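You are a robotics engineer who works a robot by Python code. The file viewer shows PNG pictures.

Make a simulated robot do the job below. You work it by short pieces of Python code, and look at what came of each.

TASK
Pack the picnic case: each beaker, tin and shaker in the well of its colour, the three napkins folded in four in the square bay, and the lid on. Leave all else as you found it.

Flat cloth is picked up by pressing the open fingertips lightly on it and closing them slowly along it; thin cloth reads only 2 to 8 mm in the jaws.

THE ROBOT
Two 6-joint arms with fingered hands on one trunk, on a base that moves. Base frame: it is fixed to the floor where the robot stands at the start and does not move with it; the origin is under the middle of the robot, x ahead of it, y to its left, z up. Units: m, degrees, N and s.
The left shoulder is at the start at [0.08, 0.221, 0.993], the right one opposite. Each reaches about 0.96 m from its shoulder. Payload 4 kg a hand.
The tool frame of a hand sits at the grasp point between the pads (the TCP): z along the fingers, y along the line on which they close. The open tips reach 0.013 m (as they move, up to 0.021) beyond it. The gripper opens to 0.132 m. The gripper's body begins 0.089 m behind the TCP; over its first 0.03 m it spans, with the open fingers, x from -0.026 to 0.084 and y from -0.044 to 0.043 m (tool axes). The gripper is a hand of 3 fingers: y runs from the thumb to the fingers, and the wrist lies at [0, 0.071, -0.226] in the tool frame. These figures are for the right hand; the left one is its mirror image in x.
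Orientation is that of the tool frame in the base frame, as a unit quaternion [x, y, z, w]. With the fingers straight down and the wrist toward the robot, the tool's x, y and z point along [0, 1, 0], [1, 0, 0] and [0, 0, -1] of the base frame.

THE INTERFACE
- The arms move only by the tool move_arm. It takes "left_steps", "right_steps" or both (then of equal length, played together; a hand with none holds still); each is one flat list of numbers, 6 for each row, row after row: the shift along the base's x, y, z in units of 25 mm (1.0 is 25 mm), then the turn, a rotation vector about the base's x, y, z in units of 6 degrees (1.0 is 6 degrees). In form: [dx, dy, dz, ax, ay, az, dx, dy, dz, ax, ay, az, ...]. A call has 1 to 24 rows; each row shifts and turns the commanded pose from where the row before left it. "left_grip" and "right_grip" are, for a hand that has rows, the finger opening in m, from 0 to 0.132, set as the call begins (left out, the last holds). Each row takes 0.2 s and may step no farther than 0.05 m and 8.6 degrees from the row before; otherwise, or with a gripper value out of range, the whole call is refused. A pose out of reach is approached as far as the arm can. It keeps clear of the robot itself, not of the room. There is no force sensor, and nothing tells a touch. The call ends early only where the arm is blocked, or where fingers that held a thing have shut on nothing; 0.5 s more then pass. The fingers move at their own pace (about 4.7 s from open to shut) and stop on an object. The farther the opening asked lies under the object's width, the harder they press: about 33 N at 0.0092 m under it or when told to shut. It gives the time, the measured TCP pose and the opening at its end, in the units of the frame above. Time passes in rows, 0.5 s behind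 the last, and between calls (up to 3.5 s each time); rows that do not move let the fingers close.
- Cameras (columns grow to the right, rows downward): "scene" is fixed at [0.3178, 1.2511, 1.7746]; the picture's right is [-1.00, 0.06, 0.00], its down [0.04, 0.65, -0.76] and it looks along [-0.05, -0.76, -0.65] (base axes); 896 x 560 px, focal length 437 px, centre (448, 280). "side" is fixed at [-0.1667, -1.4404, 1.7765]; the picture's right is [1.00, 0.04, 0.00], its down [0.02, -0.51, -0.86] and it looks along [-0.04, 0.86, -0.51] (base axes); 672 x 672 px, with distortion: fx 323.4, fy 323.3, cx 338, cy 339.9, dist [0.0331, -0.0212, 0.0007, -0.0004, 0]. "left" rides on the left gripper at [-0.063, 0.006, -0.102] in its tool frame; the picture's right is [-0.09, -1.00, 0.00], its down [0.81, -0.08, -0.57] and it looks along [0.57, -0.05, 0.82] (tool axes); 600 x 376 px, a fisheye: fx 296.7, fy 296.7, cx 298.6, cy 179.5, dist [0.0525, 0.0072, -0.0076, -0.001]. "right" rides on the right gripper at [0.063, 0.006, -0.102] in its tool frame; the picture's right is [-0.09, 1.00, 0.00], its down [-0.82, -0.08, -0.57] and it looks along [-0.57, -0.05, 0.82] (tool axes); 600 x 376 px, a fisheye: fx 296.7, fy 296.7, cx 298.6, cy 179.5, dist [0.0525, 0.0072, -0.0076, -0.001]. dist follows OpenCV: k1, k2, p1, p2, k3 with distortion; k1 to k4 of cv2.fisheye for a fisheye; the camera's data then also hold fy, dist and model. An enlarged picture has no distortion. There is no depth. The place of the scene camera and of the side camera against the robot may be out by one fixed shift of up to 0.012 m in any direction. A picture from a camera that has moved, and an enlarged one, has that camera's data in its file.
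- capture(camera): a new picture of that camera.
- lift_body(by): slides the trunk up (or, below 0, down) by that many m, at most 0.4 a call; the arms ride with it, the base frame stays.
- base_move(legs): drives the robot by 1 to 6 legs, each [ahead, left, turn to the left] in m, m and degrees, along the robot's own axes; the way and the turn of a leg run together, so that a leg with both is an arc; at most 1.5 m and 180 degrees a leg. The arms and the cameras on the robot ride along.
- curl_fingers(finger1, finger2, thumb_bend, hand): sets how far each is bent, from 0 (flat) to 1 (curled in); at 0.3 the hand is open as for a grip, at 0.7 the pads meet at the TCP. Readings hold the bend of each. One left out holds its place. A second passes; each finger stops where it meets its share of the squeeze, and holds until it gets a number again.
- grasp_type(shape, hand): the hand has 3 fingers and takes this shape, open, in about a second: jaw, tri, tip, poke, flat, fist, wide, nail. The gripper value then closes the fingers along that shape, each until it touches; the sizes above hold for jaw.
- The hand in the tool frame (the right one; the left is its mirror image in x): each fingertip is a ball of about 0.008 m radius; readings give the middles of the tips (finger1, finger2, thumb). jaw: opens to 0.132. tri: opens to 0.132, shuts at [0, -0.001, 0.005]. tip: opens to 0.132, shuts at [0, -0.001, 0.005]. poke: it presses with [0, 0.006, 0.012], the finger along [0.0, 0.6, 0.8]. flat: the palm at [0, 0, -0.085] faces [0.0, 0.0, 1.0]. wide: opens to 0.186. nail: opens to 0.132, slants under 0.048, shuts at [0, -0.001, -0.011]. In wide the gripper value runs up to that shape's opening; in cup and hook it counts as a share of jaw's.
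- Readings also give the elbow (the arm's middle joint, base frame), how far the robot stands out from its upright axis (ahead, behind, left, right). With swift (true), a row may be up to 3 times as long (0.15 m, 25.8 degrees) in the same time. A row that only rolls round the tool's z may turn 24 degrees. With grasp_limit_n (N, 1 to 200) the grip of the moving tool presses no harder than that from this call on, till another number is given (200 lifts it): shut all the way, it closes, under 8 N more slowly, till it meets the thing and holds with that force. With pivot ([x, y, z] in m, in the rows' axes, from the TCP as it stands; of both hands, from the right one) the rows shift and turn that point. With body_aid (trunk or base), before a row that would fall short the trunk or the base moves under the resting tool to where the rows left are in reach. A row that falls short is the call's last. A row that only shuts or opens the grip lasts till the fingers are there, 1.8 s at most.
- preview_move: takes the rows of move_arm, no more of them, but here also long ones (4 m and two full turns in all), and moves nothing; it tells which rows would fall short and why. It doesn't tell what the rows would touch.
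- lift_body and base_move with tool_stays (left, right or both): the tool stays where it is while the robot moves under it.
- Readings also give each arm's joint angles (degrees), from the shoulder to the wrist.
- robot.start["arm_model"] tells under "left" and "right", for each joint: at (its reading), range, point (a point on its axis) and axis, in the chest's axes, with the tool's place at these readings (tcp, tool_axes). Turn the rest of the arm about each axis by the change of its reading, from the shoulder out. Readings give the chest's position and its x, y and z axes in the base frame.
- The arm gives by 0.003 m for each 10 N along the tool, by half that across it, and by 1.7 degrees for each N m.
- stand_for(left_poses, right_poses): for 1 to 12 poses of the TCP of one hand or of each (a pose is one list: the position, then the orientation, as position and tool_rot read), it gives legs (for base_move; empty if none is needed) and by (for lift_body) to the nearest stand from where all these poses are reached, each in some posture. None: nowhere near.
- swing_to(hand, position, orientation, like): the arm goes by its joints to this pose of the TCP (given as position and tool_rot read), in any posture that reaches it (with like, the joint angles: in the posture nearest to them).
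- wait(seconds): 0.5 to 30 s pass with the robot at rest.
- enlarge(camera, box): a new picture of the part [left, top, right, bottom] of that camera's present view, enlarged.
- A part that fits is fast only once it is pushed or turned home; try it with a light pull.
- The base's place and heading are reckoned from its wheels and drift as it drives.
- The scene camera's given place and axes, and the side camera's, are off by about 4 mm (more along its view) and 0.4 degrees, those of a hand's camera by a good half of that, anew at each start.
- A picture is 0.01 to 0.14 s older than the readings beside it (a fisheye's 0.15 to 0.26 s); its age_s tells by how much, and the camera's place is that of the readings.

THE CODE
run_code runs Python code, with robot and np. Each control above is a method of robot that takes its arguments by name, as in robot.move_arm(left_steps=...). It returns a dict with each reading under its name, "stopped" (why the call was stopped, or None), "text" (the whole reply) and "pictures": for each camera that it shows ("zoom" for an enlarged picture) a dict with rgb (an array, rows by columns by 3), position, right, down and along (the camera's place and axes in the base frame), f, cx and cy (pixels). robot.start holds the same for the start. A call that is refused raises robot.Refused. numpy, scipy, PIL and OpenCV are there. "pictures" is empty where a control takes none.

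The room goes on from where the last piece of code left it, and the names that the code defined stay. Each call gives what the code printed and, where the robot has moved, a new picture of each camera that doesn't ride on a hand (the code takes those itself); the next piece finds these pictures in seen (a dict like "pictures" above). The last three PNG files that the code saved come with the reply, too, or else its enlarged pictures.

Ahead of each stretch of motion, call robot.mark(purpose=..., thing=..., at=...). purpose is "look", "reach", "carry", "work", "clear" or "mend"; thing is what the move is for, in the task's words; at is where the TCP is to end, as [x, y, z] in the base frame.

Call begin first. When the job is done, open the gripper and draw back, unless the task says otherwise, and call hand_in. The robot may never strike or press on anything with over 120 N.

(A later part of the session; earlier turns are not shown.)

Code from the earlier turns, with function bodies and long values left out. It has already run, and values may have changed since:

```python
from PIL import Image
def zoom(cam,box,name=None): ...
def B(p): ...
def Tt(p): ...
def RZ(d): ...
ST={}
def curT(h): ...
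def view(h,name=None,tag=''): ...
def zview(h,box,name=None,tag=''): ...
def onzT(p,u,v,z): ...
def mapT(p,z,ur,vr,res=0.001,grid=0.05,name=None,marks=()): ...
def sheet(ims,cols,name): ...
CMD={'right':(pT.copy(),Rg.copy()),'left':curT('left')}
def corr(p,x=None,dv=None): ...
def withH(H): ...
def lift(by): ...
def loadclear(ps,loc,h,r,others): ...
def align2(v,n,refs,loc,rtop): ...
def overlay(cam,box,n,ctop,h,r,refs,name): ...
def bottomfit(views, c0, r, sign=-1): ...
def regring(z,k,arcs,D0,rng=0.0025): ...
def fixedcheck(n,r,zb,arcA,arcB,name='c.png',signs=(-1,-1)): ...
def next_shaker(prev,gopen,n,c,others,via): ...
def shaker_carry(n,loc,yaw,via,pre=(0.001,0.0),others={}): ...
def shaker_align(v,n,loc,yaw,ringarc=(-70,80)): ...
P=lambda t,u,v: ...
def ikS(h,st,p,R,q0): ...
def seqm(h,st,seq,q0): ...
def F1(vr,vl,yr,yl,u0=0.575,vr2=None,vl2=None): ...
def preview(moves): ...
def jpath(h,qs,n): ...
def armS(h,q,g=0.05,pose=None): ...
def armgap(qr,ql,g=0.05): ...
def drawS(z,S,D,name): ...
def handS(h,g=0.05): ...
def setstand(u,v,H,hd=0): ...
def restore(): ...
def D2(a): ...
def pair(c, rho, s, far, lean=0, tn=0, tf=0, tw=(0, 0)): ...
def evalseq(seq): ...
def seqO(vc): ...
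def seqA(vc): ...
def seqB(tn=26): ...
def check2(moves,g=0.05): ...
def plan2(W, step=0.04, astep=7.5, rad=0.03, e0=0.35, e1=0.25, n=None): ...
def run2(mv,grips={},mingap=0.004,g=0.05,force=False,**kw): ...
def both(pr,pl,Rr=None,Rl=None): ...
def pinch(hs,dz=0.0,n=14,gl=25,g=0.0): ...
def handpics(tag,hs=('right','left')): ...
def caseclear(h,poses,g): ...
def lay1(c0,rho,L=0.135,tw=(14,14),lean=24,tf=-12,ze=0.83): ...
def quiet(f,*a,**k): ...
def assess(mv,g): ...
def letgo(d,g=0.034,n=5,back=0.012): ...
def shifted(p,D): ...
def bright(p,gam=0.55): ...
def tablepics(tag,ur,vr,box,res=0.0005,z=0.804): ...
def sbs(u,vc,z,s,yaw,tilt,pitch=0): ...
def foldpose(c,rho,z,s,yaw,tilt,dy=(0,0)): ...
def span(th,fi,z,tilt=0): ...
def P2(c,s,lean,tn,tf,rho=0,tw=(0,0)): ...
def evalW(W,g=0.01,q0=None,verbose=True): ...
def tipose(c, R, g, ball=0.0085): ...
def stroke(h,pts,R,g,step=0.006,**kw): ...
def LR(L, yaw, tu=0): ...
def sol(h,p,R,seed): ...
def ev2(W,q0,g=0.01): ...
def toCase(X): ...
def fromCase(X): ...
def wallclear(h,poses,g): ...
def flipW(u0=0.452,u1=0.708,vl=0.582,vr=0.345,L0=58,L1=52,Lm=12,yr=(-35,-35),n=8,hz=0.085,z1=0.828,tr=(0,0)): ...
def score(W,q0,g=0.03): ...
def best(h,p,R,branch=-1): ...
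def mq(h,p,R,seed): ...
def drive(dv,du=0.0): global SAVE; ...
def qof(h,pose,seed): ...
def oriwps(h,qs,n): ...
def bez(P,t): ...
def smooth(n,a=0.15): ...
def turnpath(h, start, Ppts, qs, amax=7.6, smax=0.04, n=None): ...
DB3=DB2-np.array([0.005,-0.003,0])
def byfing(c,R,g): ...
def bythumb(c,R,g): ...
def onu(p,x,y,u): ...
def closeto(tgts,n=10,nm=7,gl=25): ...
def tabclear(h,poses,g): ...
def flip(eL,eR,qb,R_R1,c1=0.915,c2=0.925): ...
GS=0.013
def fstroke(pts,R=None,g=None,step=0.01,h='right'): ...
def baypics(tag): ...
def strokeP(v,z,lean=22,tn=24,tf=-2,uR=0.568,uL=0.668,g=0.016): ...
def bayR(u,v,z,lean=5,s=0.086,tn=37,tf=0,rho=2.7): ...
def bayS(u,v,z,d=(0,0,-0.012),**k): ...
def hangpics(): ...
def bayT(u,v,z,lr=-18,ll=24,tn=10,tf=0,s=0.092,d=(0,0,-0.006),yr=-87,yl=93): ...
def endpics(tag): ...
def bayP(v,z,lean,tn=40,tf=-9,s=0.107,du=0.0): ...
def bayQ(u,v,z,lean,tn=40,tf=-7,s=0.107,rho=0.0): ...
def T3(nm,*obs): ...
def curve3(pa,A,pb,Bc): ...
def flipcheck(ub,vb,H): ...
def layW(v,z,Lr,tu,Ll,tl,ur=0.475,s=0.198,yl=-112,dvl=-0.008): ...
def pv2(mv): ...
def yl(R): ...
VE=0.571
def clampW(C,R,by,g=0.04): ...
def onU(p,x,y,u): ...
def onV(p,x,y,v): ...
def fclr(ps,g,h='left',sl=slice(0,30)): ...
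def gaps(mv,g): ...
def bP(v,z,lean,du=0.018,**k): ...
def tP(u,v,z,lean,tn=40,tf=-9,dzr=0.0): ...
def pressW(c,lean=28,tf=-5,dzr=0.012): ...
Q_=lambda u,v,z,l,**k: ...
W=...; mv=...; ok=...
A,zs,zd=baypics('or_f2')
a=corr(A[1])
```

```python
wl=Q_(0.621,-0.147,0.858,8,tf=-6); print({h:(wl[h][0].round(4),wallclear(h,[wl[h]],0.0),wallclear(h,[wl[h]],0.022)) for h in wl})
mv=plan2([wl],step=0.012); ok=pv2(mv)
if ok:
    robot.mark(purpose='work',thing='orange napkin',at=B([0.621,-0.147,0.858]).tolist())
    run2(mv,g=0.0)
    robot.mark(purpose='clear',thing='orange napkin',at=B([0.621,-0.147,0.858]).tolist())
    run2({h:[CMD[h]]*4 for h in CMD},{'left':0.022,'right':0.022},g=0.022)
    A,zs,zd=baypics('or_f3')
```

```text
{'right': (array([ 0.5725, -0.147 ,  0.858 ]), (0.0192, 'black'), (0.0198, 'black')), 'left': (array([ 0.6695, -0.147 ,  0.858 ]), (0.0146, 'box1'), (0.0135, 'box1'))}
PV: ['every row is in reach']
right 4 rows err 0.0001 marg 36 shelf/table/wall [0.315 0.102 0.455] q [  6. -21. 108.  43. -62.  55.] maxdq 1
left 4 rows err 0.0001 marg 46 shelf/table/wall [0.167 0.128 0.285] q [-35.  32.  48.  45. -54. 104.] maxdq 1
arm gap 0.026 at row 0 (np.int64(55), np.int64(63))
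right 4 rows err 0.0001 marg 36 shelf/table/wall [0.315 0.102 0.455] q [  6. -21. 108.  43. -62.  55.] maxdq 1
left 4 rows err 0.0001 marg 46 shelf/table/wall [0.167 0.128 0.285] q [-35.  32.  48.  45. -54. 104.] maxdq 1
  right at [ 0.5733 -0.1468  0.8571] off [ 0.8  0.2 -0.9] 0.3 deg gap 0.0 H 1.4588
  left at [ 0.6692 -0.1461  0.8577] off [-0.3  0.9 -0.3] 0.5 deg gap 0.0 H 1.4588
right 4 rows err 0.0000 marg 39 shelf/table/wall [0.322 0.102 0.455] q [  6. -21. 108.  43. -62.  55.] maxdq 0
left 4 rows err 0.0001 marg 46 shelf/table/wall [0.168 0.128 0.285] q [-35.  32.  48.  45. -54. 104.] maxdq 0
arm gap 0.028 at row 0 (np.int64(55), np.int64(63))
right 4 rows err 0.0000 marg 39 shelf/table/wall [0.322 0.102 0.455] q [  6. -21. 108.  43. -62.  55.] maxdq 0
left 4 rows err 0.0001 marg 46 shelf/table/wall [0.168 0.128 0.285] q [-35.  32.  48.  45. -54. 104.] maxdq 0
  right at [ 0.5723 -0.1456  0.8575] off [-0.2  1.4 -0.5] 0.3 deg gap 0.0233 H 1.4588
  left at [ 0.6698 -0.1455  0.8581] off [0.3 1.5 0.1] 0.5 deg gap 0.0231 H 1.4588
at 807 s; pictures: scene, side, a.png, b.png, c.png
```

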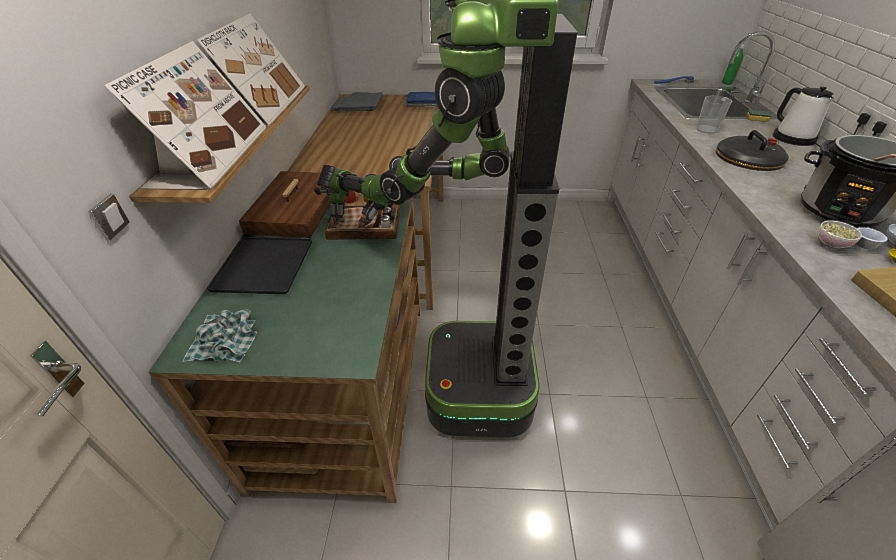

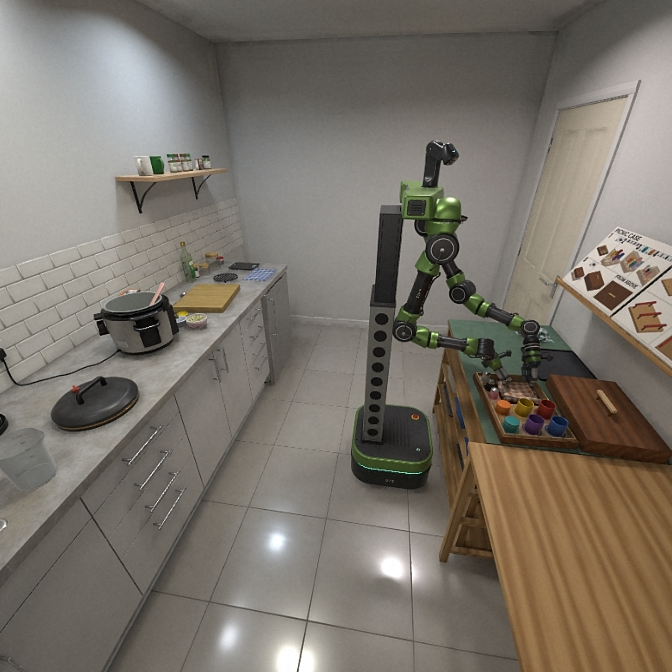

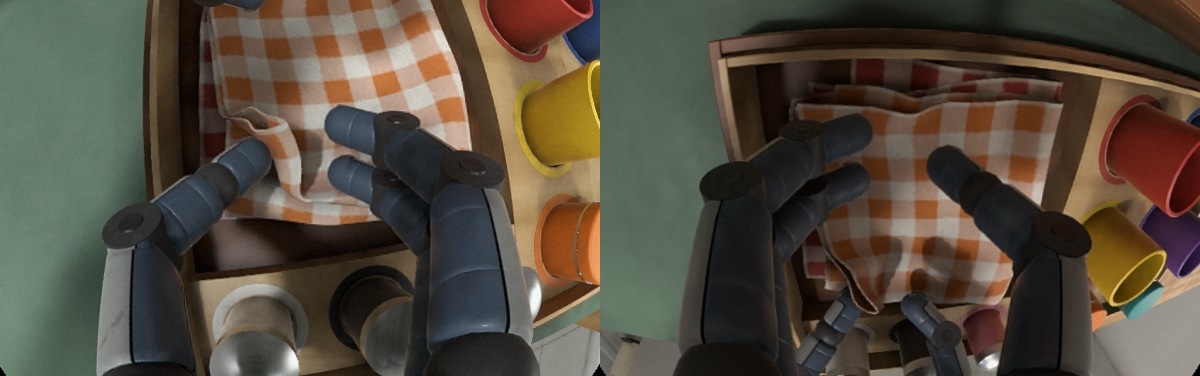

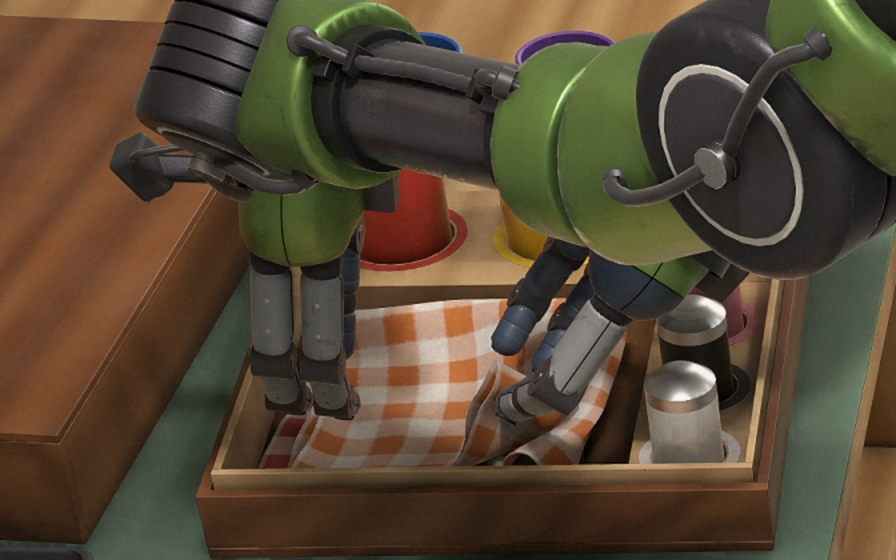

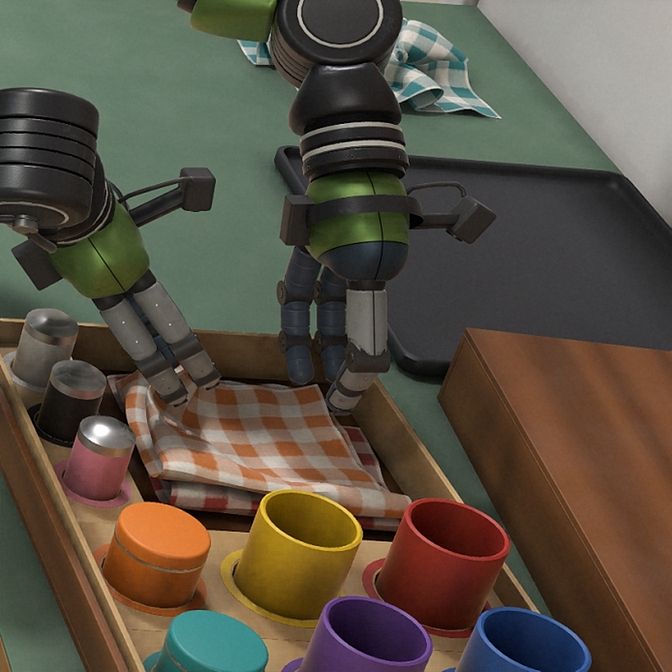

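```python
def sh(w,d,dr=None): return {h:(w[h][0]+(np.array(dr if (dr is not None and h=='right') else d)),w[h][1]) for h in w}
c0={h:CMD[h] for h in CMD}
W=[sh(c0,[0,0,0.008],[0,0.006,0.004]),sh(c0,[0,0.002,0.03],[-0.002,0.012,0.028]),sh(c0,[0.0,0.005,0.1],[-0.02,0.012,0.1])]
mv=plan2(W[:2],step=0.006,rad=0.005)
m2=None
print(len(mv['left']),{h:wallclear(h,mv[h],0.05) for h in mv},gaps(mv,0.05)); ok=pv2(mv)
```

```text
8 {'right': (0.0114, 'box3'), 'left': (0.0131, 'box1')} [0.028, 0.028, 0.029, 0.029, 0.029, 0.03, 0.03, 0.03]
PV: ['every row is in reach']
at 807 s; pictures: scene, side
```

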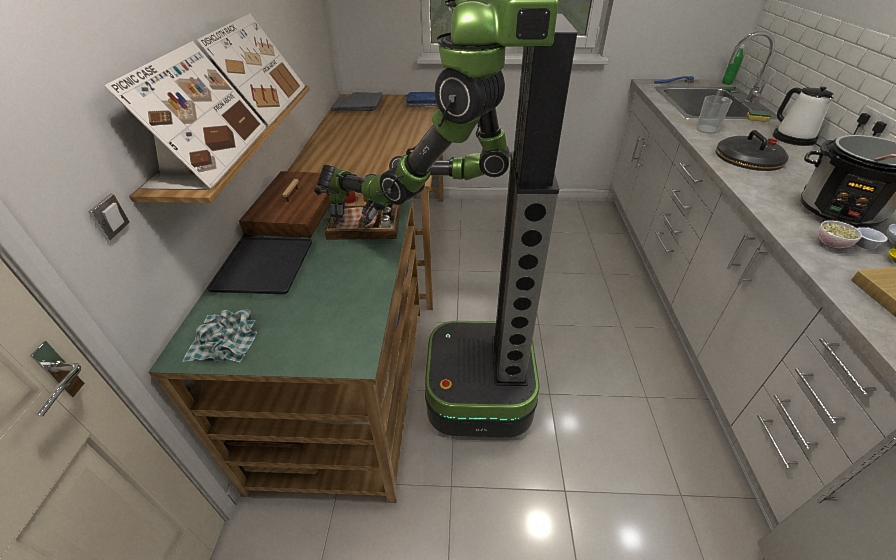

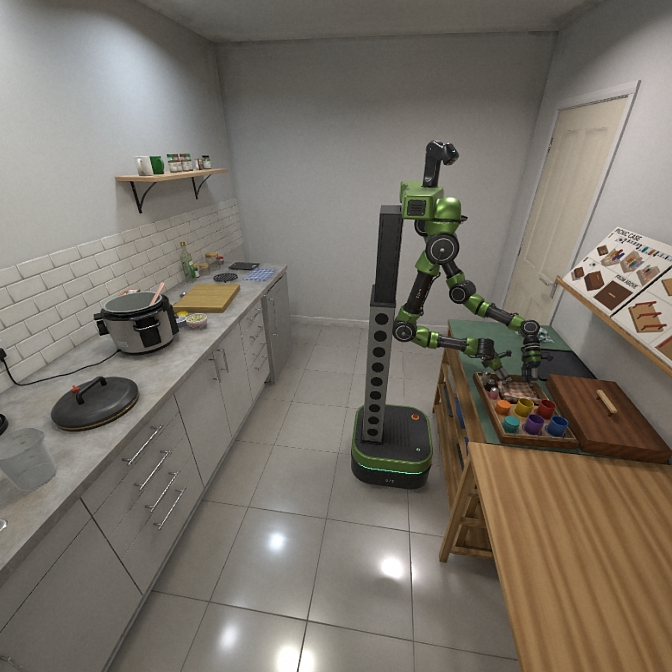

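```python
robot.mark(purpose='clear',thing='orange napkin',at=B([0.621,-0.14,0.888]).tolist())
run2(mv,{'left':0.05,'right':0.05},g=0.05)
A,zs,zd=baypics('or_f4')
```

```text
right 8 rows err 0.0000 marg 34 shelf/table/wall [0.31  0.104 0.455] q [  3. -22. 113.  40. -63.  61.] maxdq 1
left 8 rows err 0.0001 marg 47 shelf/table/wall [0.154 0.131 0.285] q [-35.  31.  56.  42. -59. 109.] maxdq 2
arm gap 0.028 at row 0 (np.int64(55), np.int64(63))
right 8 rows err 0.0000 marg 34 shelf/table/wall [0.31  0.104 0.455] q [  3. -22. 113.  40. -63.  61.] maxdq 1
left 8 rows err 0.0001 marg 47 shelf/table/wall [0.154 0.131 0.285] q [-35.  31.  56.  42. -59. 109.] maxdq 2
  right at [ 0.5705 -0.1329  0.8853] off [ 0.   2.1 -0.7] 0.3 deg gap 0.0504 H 1.4588
  left at [ 0.6693 -0.1436  0.8879] off [-0.2  1.4 -0.1] 0.4 deg gap 0.0502 H 1.4588
at 809 s; pictures: scene, side, a.png, b.png, c.png
```

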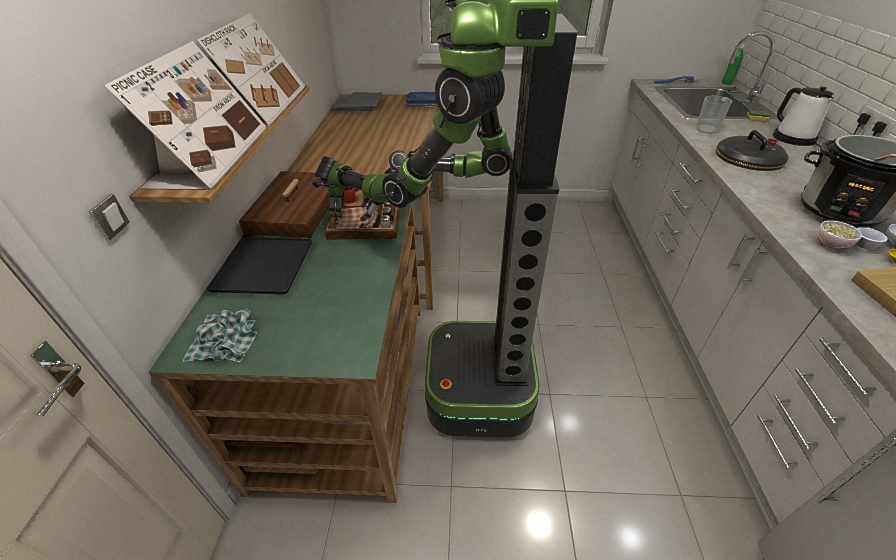

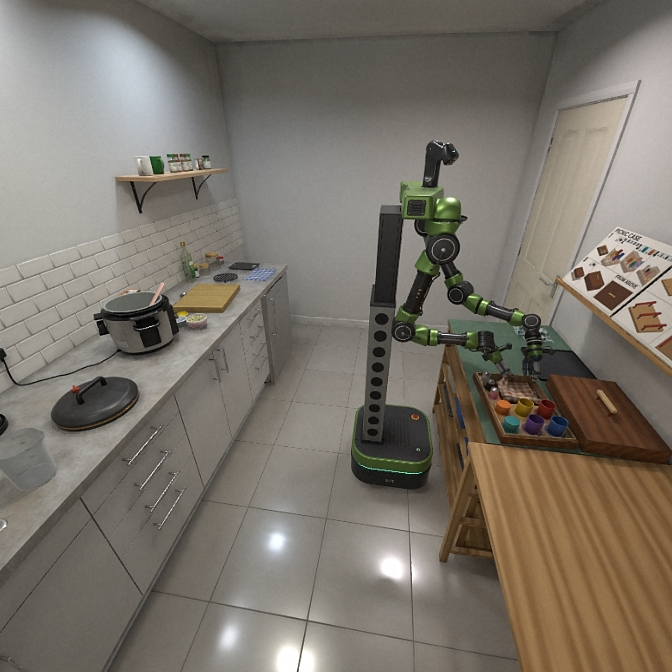

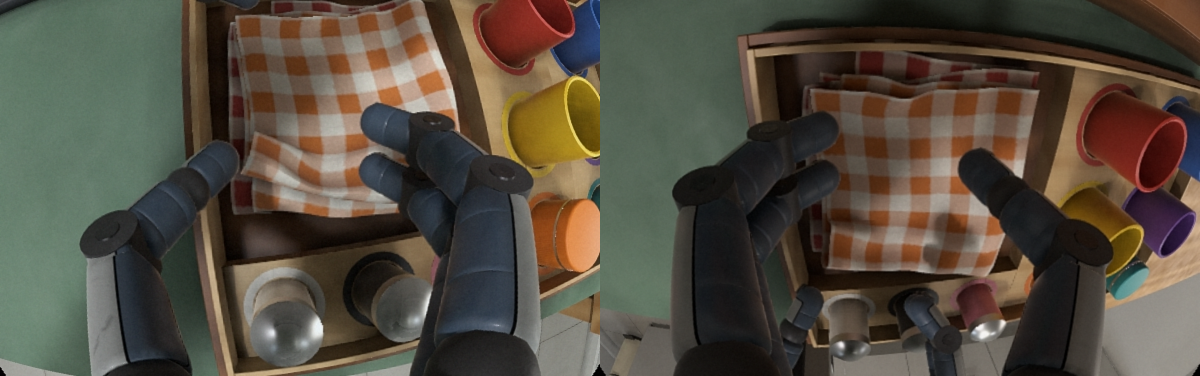

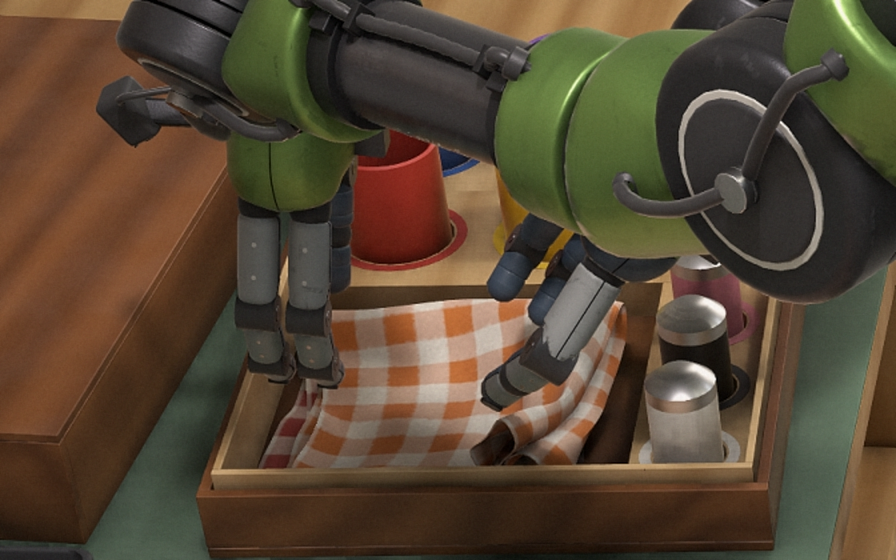

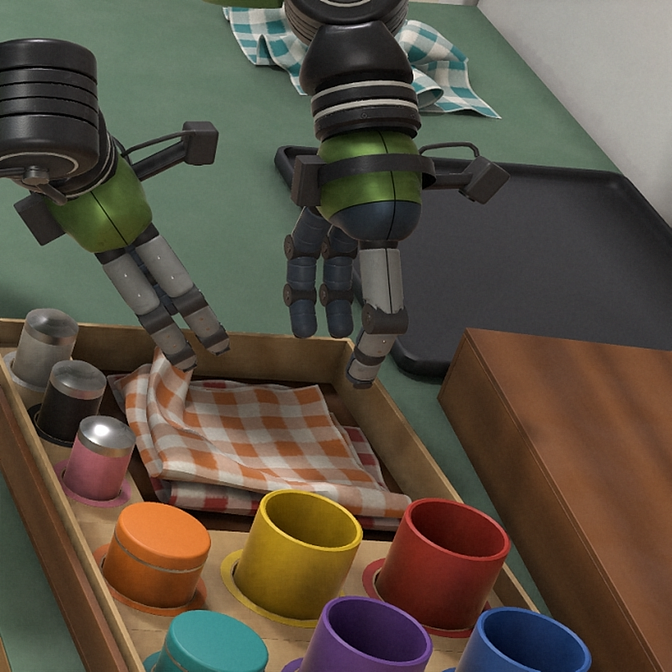

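```python
zr=zview('right',[200,0,470,240],'a.png'); zs=zoom('scene',[345,205,385,232],'b.png'); zd=zoom('side',[490,368,525,403],'c.png')
```

```text
at 809 s; pictures: a.png, b.png, c.png
```

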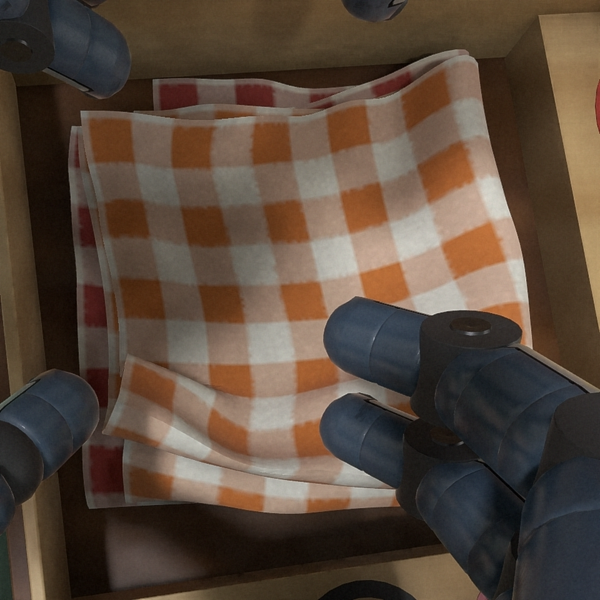

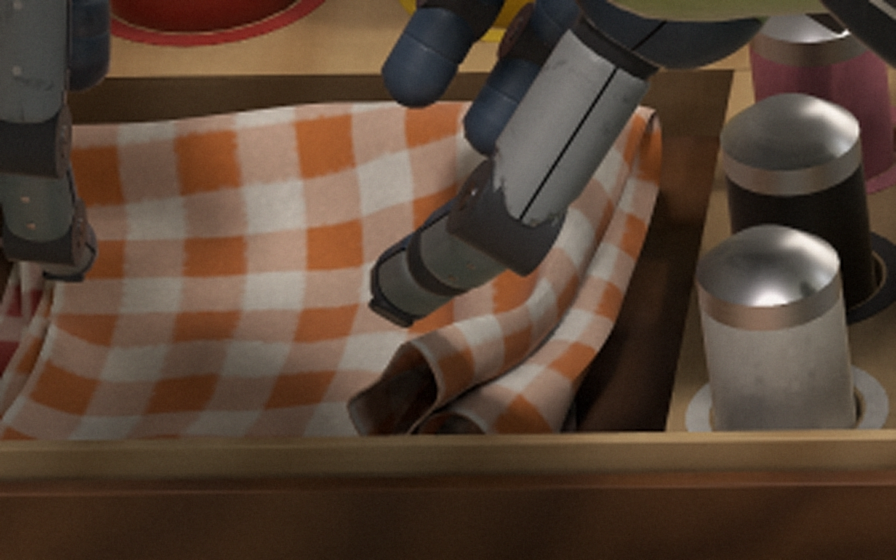

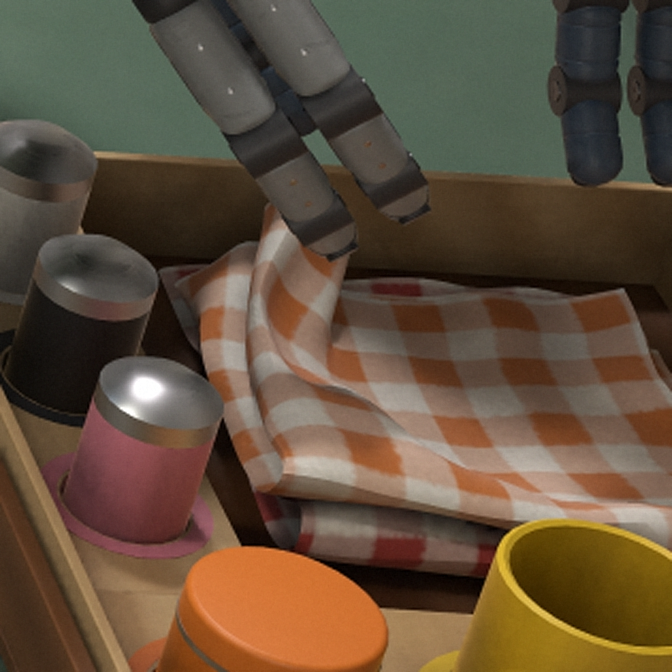

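```python
zl=zview('left',[170,40,330,300],'a.png'); zl2=zview('left',[180,190,300,310],'b.png')
sS=shifted(zs,DB3)
T3('tube far',(corr(zr),127,355),(sS,350,403))
T3('tube top',(corr(zr),105,432),(sS,410,342))
print('head corner',onzT(corr(zr),81,111,0.829),'tail near',onzT(corr(zr),124,500,0.825),'red near',onzT(corr(zr),87,507,0.815))
print(curT('right')[0], ST['right_fingertips'])
p,R=curT('right'); print([ (p+R@np.array(t)).round(4) for t in ST['right_fingertips']])
```

```text
tube far [ 0.5947 -0.1133  0.8376] [0.0027, 0.0027]
tube top [ 0.5726 -0.107   0.859 ] [0.0009, 0.0009]
head corner [ 0.6832 -0.1023  0.829 ] tail near [ 0.5533 -0.1087  0.825 ] red near [ 0.5518 -0.0955  0.815 ]
[ 0.5705 -0.1329  0.8853] [[0.0125, 0.0327, 0.0043], [-0.0117, 0.033, 0.0056], [0.0, -0.0338, 0.0039]]
[array([ 0.583 , -0.1645,  0.8946]), array([ 0.5653, -0.1673,  0.8783]), array([ 0.5729, -0.0999,  0.8775])]
at 809 s; pictures: a.png, b.png
```

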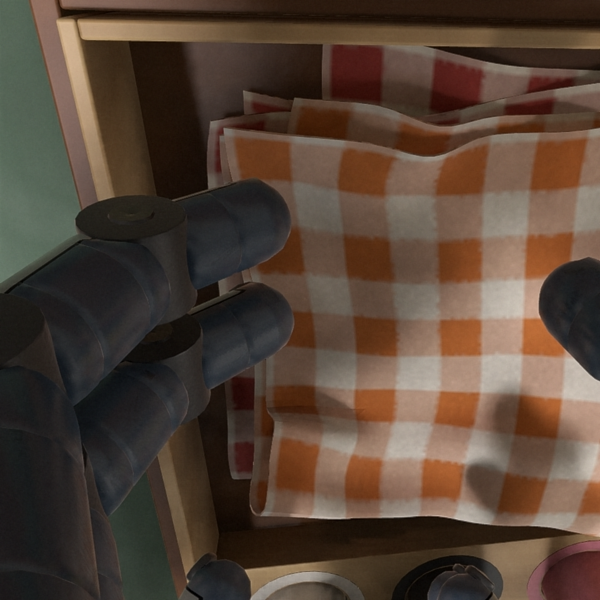

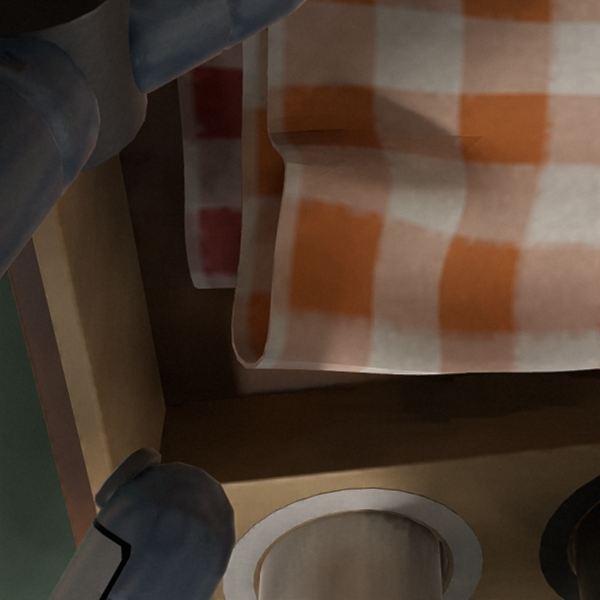

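```python
for l in (2,8,14,18):
    p,R=Q_(0.62,-0.14,0.86,l)['right']; print(l,[ (R@np.array(t)).round(4) for t in ST['right_fingertips']])
```

```text
2 [array([ 0.0123, -0.0325,  0.0059]), array([-0.0054, -0.0334, -0.0107]), array([ 0.0025,  0.0337, -0.0042])]
8 [array([ 0.0123, -0.0317,  0.0092]), array([-0.0054, -0.0343, -0.0071]), array([ 0.0025,  0.0331, -0.0077])]
14 [array([ 0.0123, -0.0306,  0.0125]), array([-0.0054, -0.0349, -0.0035]), array([ 0.0025,  0.0321, -0.0111])]
18 [array([ 0.0123, -0.0296,  0.0146]), array([-0.0054, -0.035 , -0.001 ]), array([ 0.0025,  0.0312, -0.0133])]
at 809 s; pictures: none, as the robot has not moved
```

```python
Rn=Q_(0.62,-0.14,0.86,14)['right'][1]; pl,Rl=CMD['left']
Lp=lambda d:(pl+np.array(d),Rl)
W=[{'right':bythumb([0.596,-0.108,0.876],Rn,0.05),'left':Lp([0.02,0.01,0.05])},
   {'right':bythumb([0.607,-0.114,0.848],Rn,0.05),'left':Lp([0.03,0.03,0.08])},
   {'right':bythumb([0.563,-0.113,0.853],Rn,0.05),'left':Lp([0.03,0.06,0.10])},
   {'right':bythumb([0.560,-0.110,0.895],Rn,0.05),'left':Lp([0.03,0.08,0.11])}]
for w in W: print(w['right'][0].round(4),wallclear('right',[w['right']],0.05))
mv=plan2(W,step=0.014,rad=0.006)
print(len(mv['left']),{h:wallclear(h,mv[h],0.05) for h in mv},gaps(mv,0.05)); ok=pv2(mv); check2(mv,0.05)
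print([ (p+R@np.array([0,-0.0335,0.004])).round(3).tolist() for p,R in mv['right']])
```

```text
[ 0.5934 -0.1398  0.8871] (0.0286, 'box3')
[ 0.6044 -0.1458  0.8591] (0.0086, 'box3')
[ 0.5604 -0.1448  0.8641] (0.011, 'box3')
[ 0.5574 -0.1418  0.9061] (0.0439, 'black')
15 {'right': (0.0091, 'box3'), 'left': (0.0362, 'box1')} [0.03, 0.031, 0.031, 0.035, 0.042, 0.056, 0.072, 0.089, 0.103, 0.117, 0.124, 0.12, 0.118, 0.117, 0.116]
PV: ['every row is in reach']
right 15 rows err 0.0001 marg 28 shelf/table/wall [0.291 0.103 0.425] q [  0. -24. 119.  32. -64.  65.] maxdq 3
left 15 rows err 0.0001 marg 35 shelf/table/wall [0.085 0.164 0.255] q [-26.  28.  78.  40. -80. 116.] maxdq 2
arm gap 0.030 at row 0 (np.int64(57), np.int64(63))
[[0.576, -0.103, 0.878], [0.58, -0.104, 0.878], [0.586, -0.105, 0.877], [0.592, -0.107, 0.876], [0.597, -0.109, 0.873], [0.601, -0.111, 0.863], [0.605, -0.113, 0.853], [0.598, -0.114, 0.849], [0.585, -0.113, 0.851], [0.571, -0.113, 0.852], [0.562, -0.112, 0.86], [0.562, -0.112, 0.874], [0.561, -0.111, 0.884], [0.56, -0.11, 0.891], [0.56, -0.11, 0.895]]
at 809 s; pictures: scene, side
```

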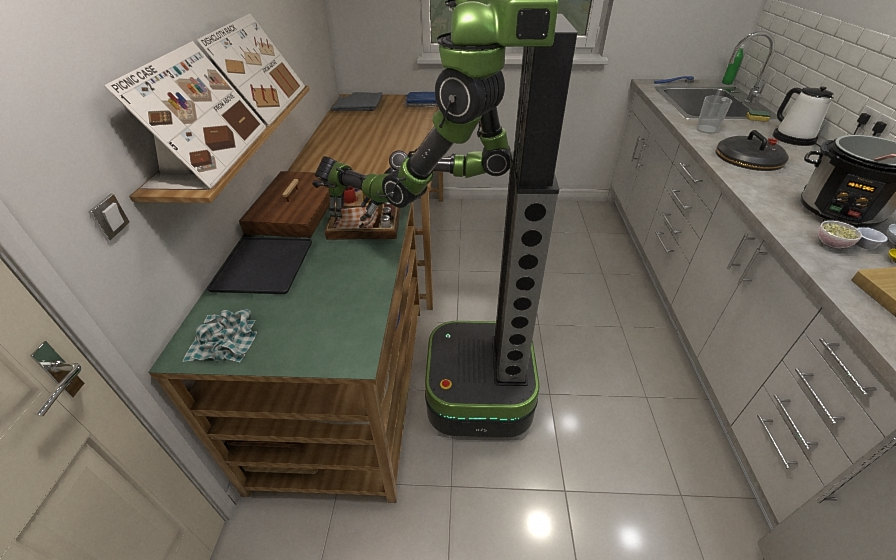

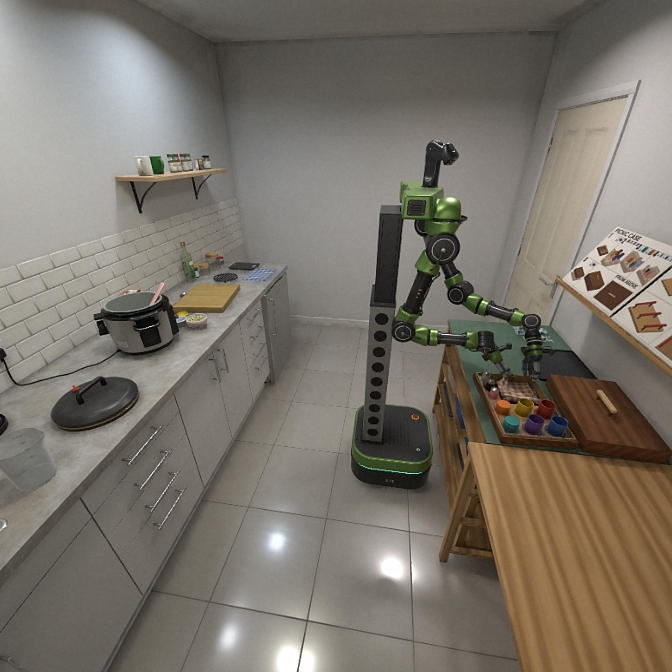

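```python
robot.mark(purpose='work',thing='orange napkin',at=B(W[-1]['right'][0]).tolist())
run2(mv,g=0.05)
A=[view(h,None,'or_f5') for h in ('right','left')]
zr=zview('right',[180,0,450,240],'a.png'); zs=zoom('scene',[325,190,400,240],'b.png'); zd=zoom('side',[485,360,555,415],'c.png')
```

```text
right 15 rows err 0.0001 marg 28 shelf/table/wall [0.291 0.103 0.425] q [  0. -24. 119.  32. -64.  65.] maxdq 3
left 15 rows err 0.0001 marg 35 shelf/table/wall [0.085 0.164 0.255] q [-26.  28.  78.  40. -80. 116.] maxdq 2
arm gap 0.030 at row 0 (np.int64(57), np.int64(63))
right 15 rows err 0.0001 marg 28 shelf/table/wall [0.291 0.103 0.425] q [  0. -24. 119.  32. -64.  65.] maxdq 3
left 15 rows err 0.0001 marg 35 shelf/table/wall [0.085 0.164 0.255] q [-26.  28.  78.  40. -80. 116.] maxdq 2
  right at [ 0.5575 -0.1399  0.9055] off [ 0.   1.9 -0.6] 0.1 deg gap 0.0504 H 1.4588
  left at [ 0.6991 -0.0634  0.9978] off [-0.4  1.6 -0.2] 0.5 deg gap 0.0502 H 1.4588
at 813 s; pictures: scene, side, a.png, b.png, c.png
```

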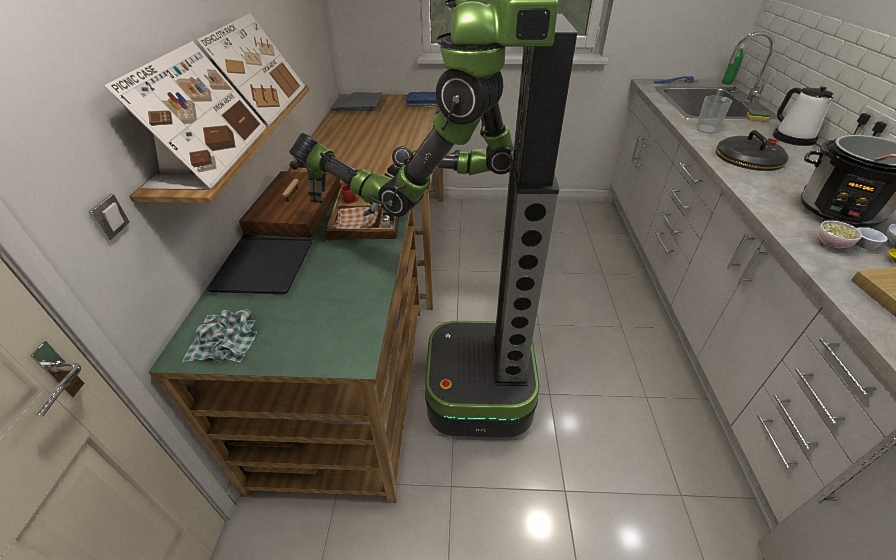

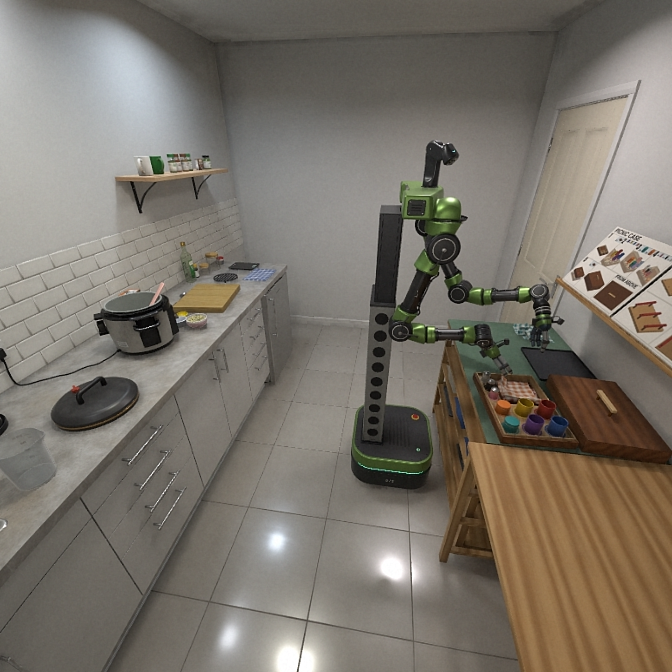

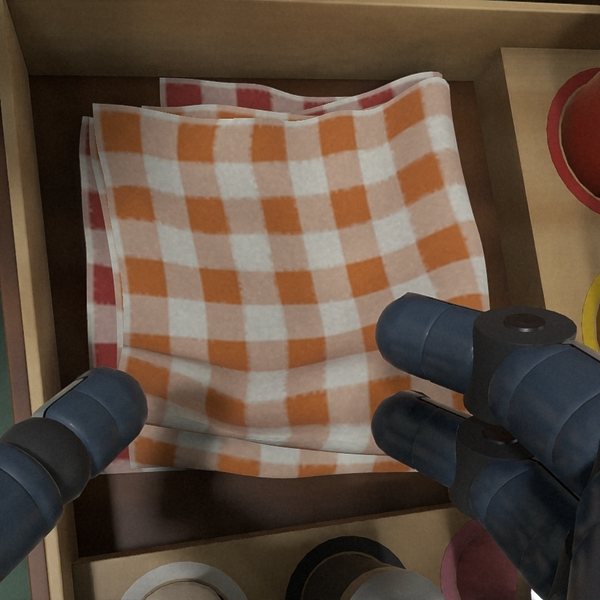

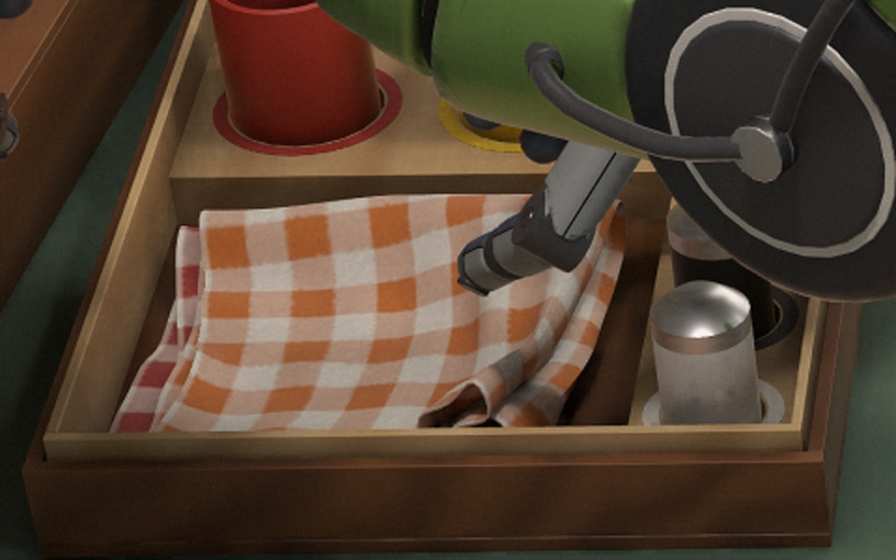

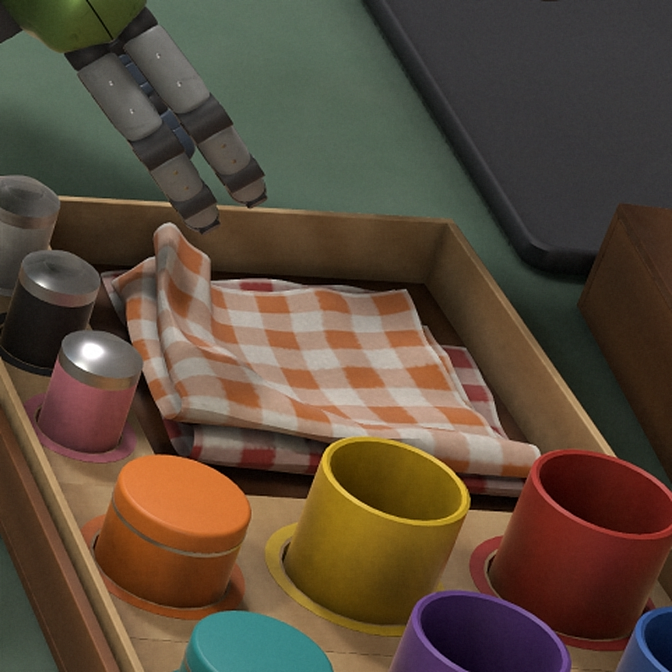

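```python
zt=zoom('scene',[175,298,270,370],'a.png')
mapT(shifted(zt,DB3),0.803,(0.76,1.04),(0.30,0.59),res=0.0004,grid=0.02,name='b.png');
ztd=zoom('side',[505,315,560,350],'c.png')
```

```text
at 813 s; pictures: a.png, b.png, c.png
```

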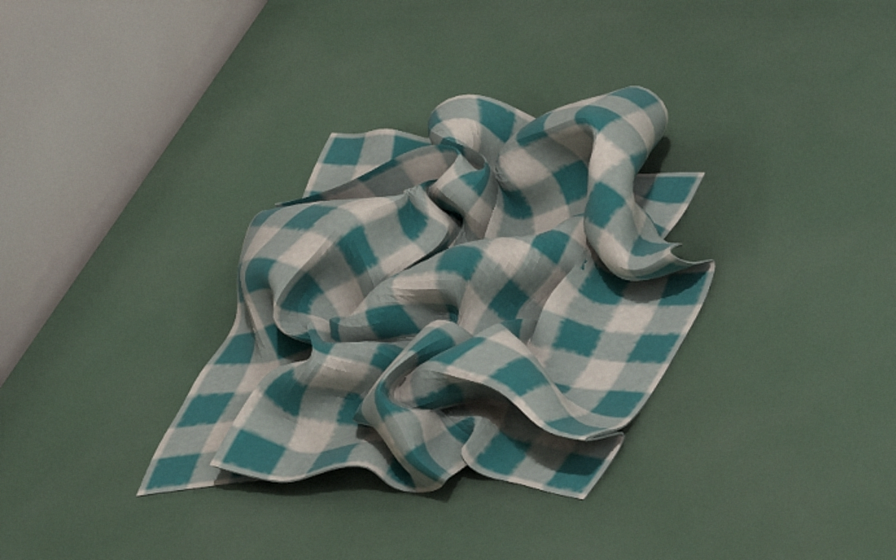

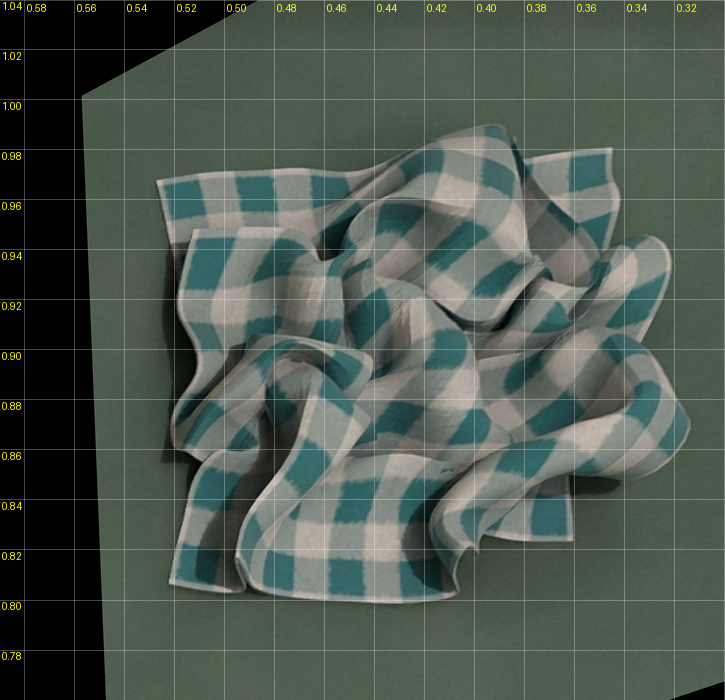

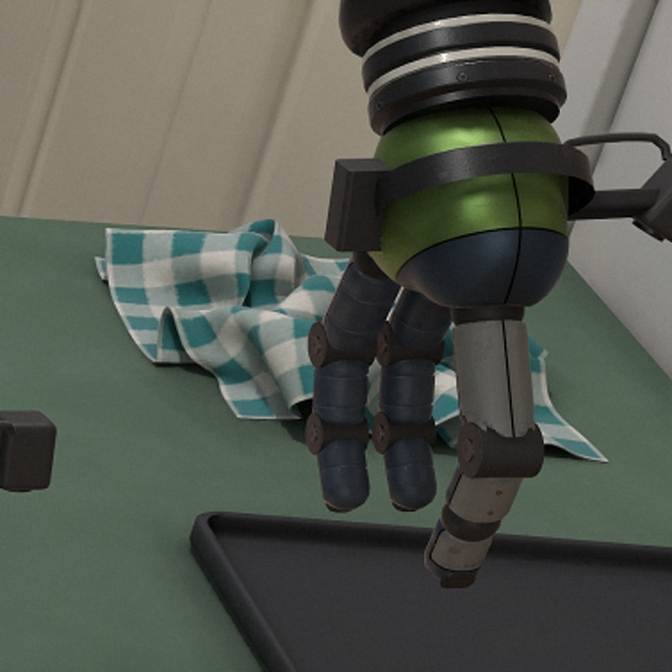

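```python
for nm in ('R_S','R_T','RTr','RTl','RT2','R_F0','R_F1','R_R1','R_P','R_N'):
    R=globals()[nm]; print(nm,'z',R[:,2].round(2),'y',R[:,1].round(2))
print('GS',GS,'VE',VE,'DB3',DB3)
print({h:wallclear(h,[(CMD[h][0]+[0,d,0],CMD[h][1]) for d in np.linspace(0,0.3,31)],0.05) for h in CMD})
SAVE={k:ST[k] for k in ('chest position','chest axes')}
setstand(0.114,0.518,1.459,1.3)
for h,c0_,c1_ in (('right',[0.833,0.378,0.8085],[0.445,0.305,0.8085]),('left',[0.817,0.522,0.8085],[0.445,0.558,0.8085])):
    y=-90 if h=='right' else 90
    for L in (-13,0,13):
      for tu in (10,20,30):
        R=LR(L,y,tu); print(h,L,tu,[best(h,*bythumb(c,R,0.02)) for c in (c0_,c1_)])
restore()
```

```text
R_S z [ 0.    0.31 -0.95] y [ 0.   -0.95 -0.31]
R_T z [ 0.09 -0.37 -0.92] y [ 0.   -0.93  0.37]
RTr z [ 0.09 -0.22 -0.97] y [ 0.   -0.97  0.22]
RTl z [ 0.05 -0.54 -0.84] y [-0.09 -0.84  0.54]
RT2 z [ 0.14 -0.24 -0.96] y [ 0.   -0.97  0.24]
R_F0 z [ 0.   -0.87 -0.5 ] y [ 0.   -0.5   0.87]
R_F1 z [ 0.37 -0.64 -0.67] y [ 0.    0.72 -0.69]
R_R1 z [ 0.1  -0.02 -0.99] y [-0.17 -0.98  0.  ]
R_P z [ 0.26 -0.79 -0.55] y [ 0.    0.57 -0.82]
R_N z [ 0.79 -0.5  -0.35] y [ 0.   -0.57  0.82]
GS 0.013 VE 0.571 DB3 [-0.0095  0.004   0.    ]
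{'right': (0.0409, 'box3'), 'left': (0.1276, 'lid')}
right -13 10 [None, (11, [34, -19, 101, 50, -103, 58])]
right -13 20 [None, (15, [39, -24, 103, 53, -99, 46])]
right -13 30 [(31, [7, 32, 33, 68, -61, 42]), (18, [45, -27, 102, 56, -97, 34])]
right 0 10 [None, (21, [23, -23, 109, 40, -93, 64])]
right 0 20 [(32, [2, 35, 34, 48, -61, 61]), (28, [28, -28, 110, 44, -87, 52])]
right 0 30 [(43, [2, 27, 46, 51, -57, 55]), (32, [33, -32, 109, 49, -82, 37])]
right 13 10 [None, (31, [10, -26, 113, 28, -84, 75])]
right 13 20 [(38, [-3, 34, 40, 31, -59, 72]), (32, [12, -31, 114, 32, -74, 63])]
right 13 30 [(48, [-3, 26, 50, 34, -54, 65]), (30, [17, -36, 113, 38, -66, 48])]
left -13 10 [None, (39, [-35, -18, 107, 19, -68, 115])]
left -13 20 [(22, [-19, 42, 25, 30, -46, 82]), (38, [-40, -23, 109, 14, -57, 115])]
left -13 30 [(38, [-20, 32, 41, 29, -43, 79]), (38, [-46, -27, 109, 6, -45, 118])]
left 0 10 [None, (39, [-25, -21, 107, 37, -65, 100])]
left 0 20 [(25, [-15, 39, 28, 48, -49, 69]), (38, [-29, -26, 109, 35, -52, 96])]
left 0 30 [(39, [-15, 30, 41, 49, -45, 65]), (35, [-35, -30, 108, 33, -37, 93])]
left 13 10 [None, (43, [-13, -23, 104, 54, -68, 83])]
left 13 20 [None, (38, [-16, -28, 105, 57, -56, 75])]
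left 13 30 [(32, [-11, 31, 34, 71, -48, 49]), (34, [-21, -32, 104, 64, -42, 63])]
at 813 s; pictures: none, as the robot has not moved
```

```python
robot.mark(purpose='reach',thing='teal napkin',at=B([0.71,0.41,0.998]).tolist())
cur=Tt(ST['chest position']); hd=np.radians(ST['robot x, y, heading'][2]+6); d=np.array([0.116-cur[0],0.518-cur[1]])
du=d[0]*np.cos(hd)+d[1]*np.sin(hd); dv=-d[0]*np.sin(hd)+d[1]*np.cos(hd); print(cur,du,dv)
drive(dv,du)
A=[view(h,None,'teal0') for h in ('right','left')]; sheet([Image.fromarray(a['rgb']) for a in A],2,'a.png')
```

```text
[0.1041 0.0479 1.4588] 0.0226023621199623 0.46966835691345193
[0.1643, 0.4949, -4.4] [0.1157 0.5109 1.4588] {'right': [0.57, 0.327, 0.906], 'left': [0.712, 0.404, 0.998]}
at 816 s; pictures: scene, side, a.png
```

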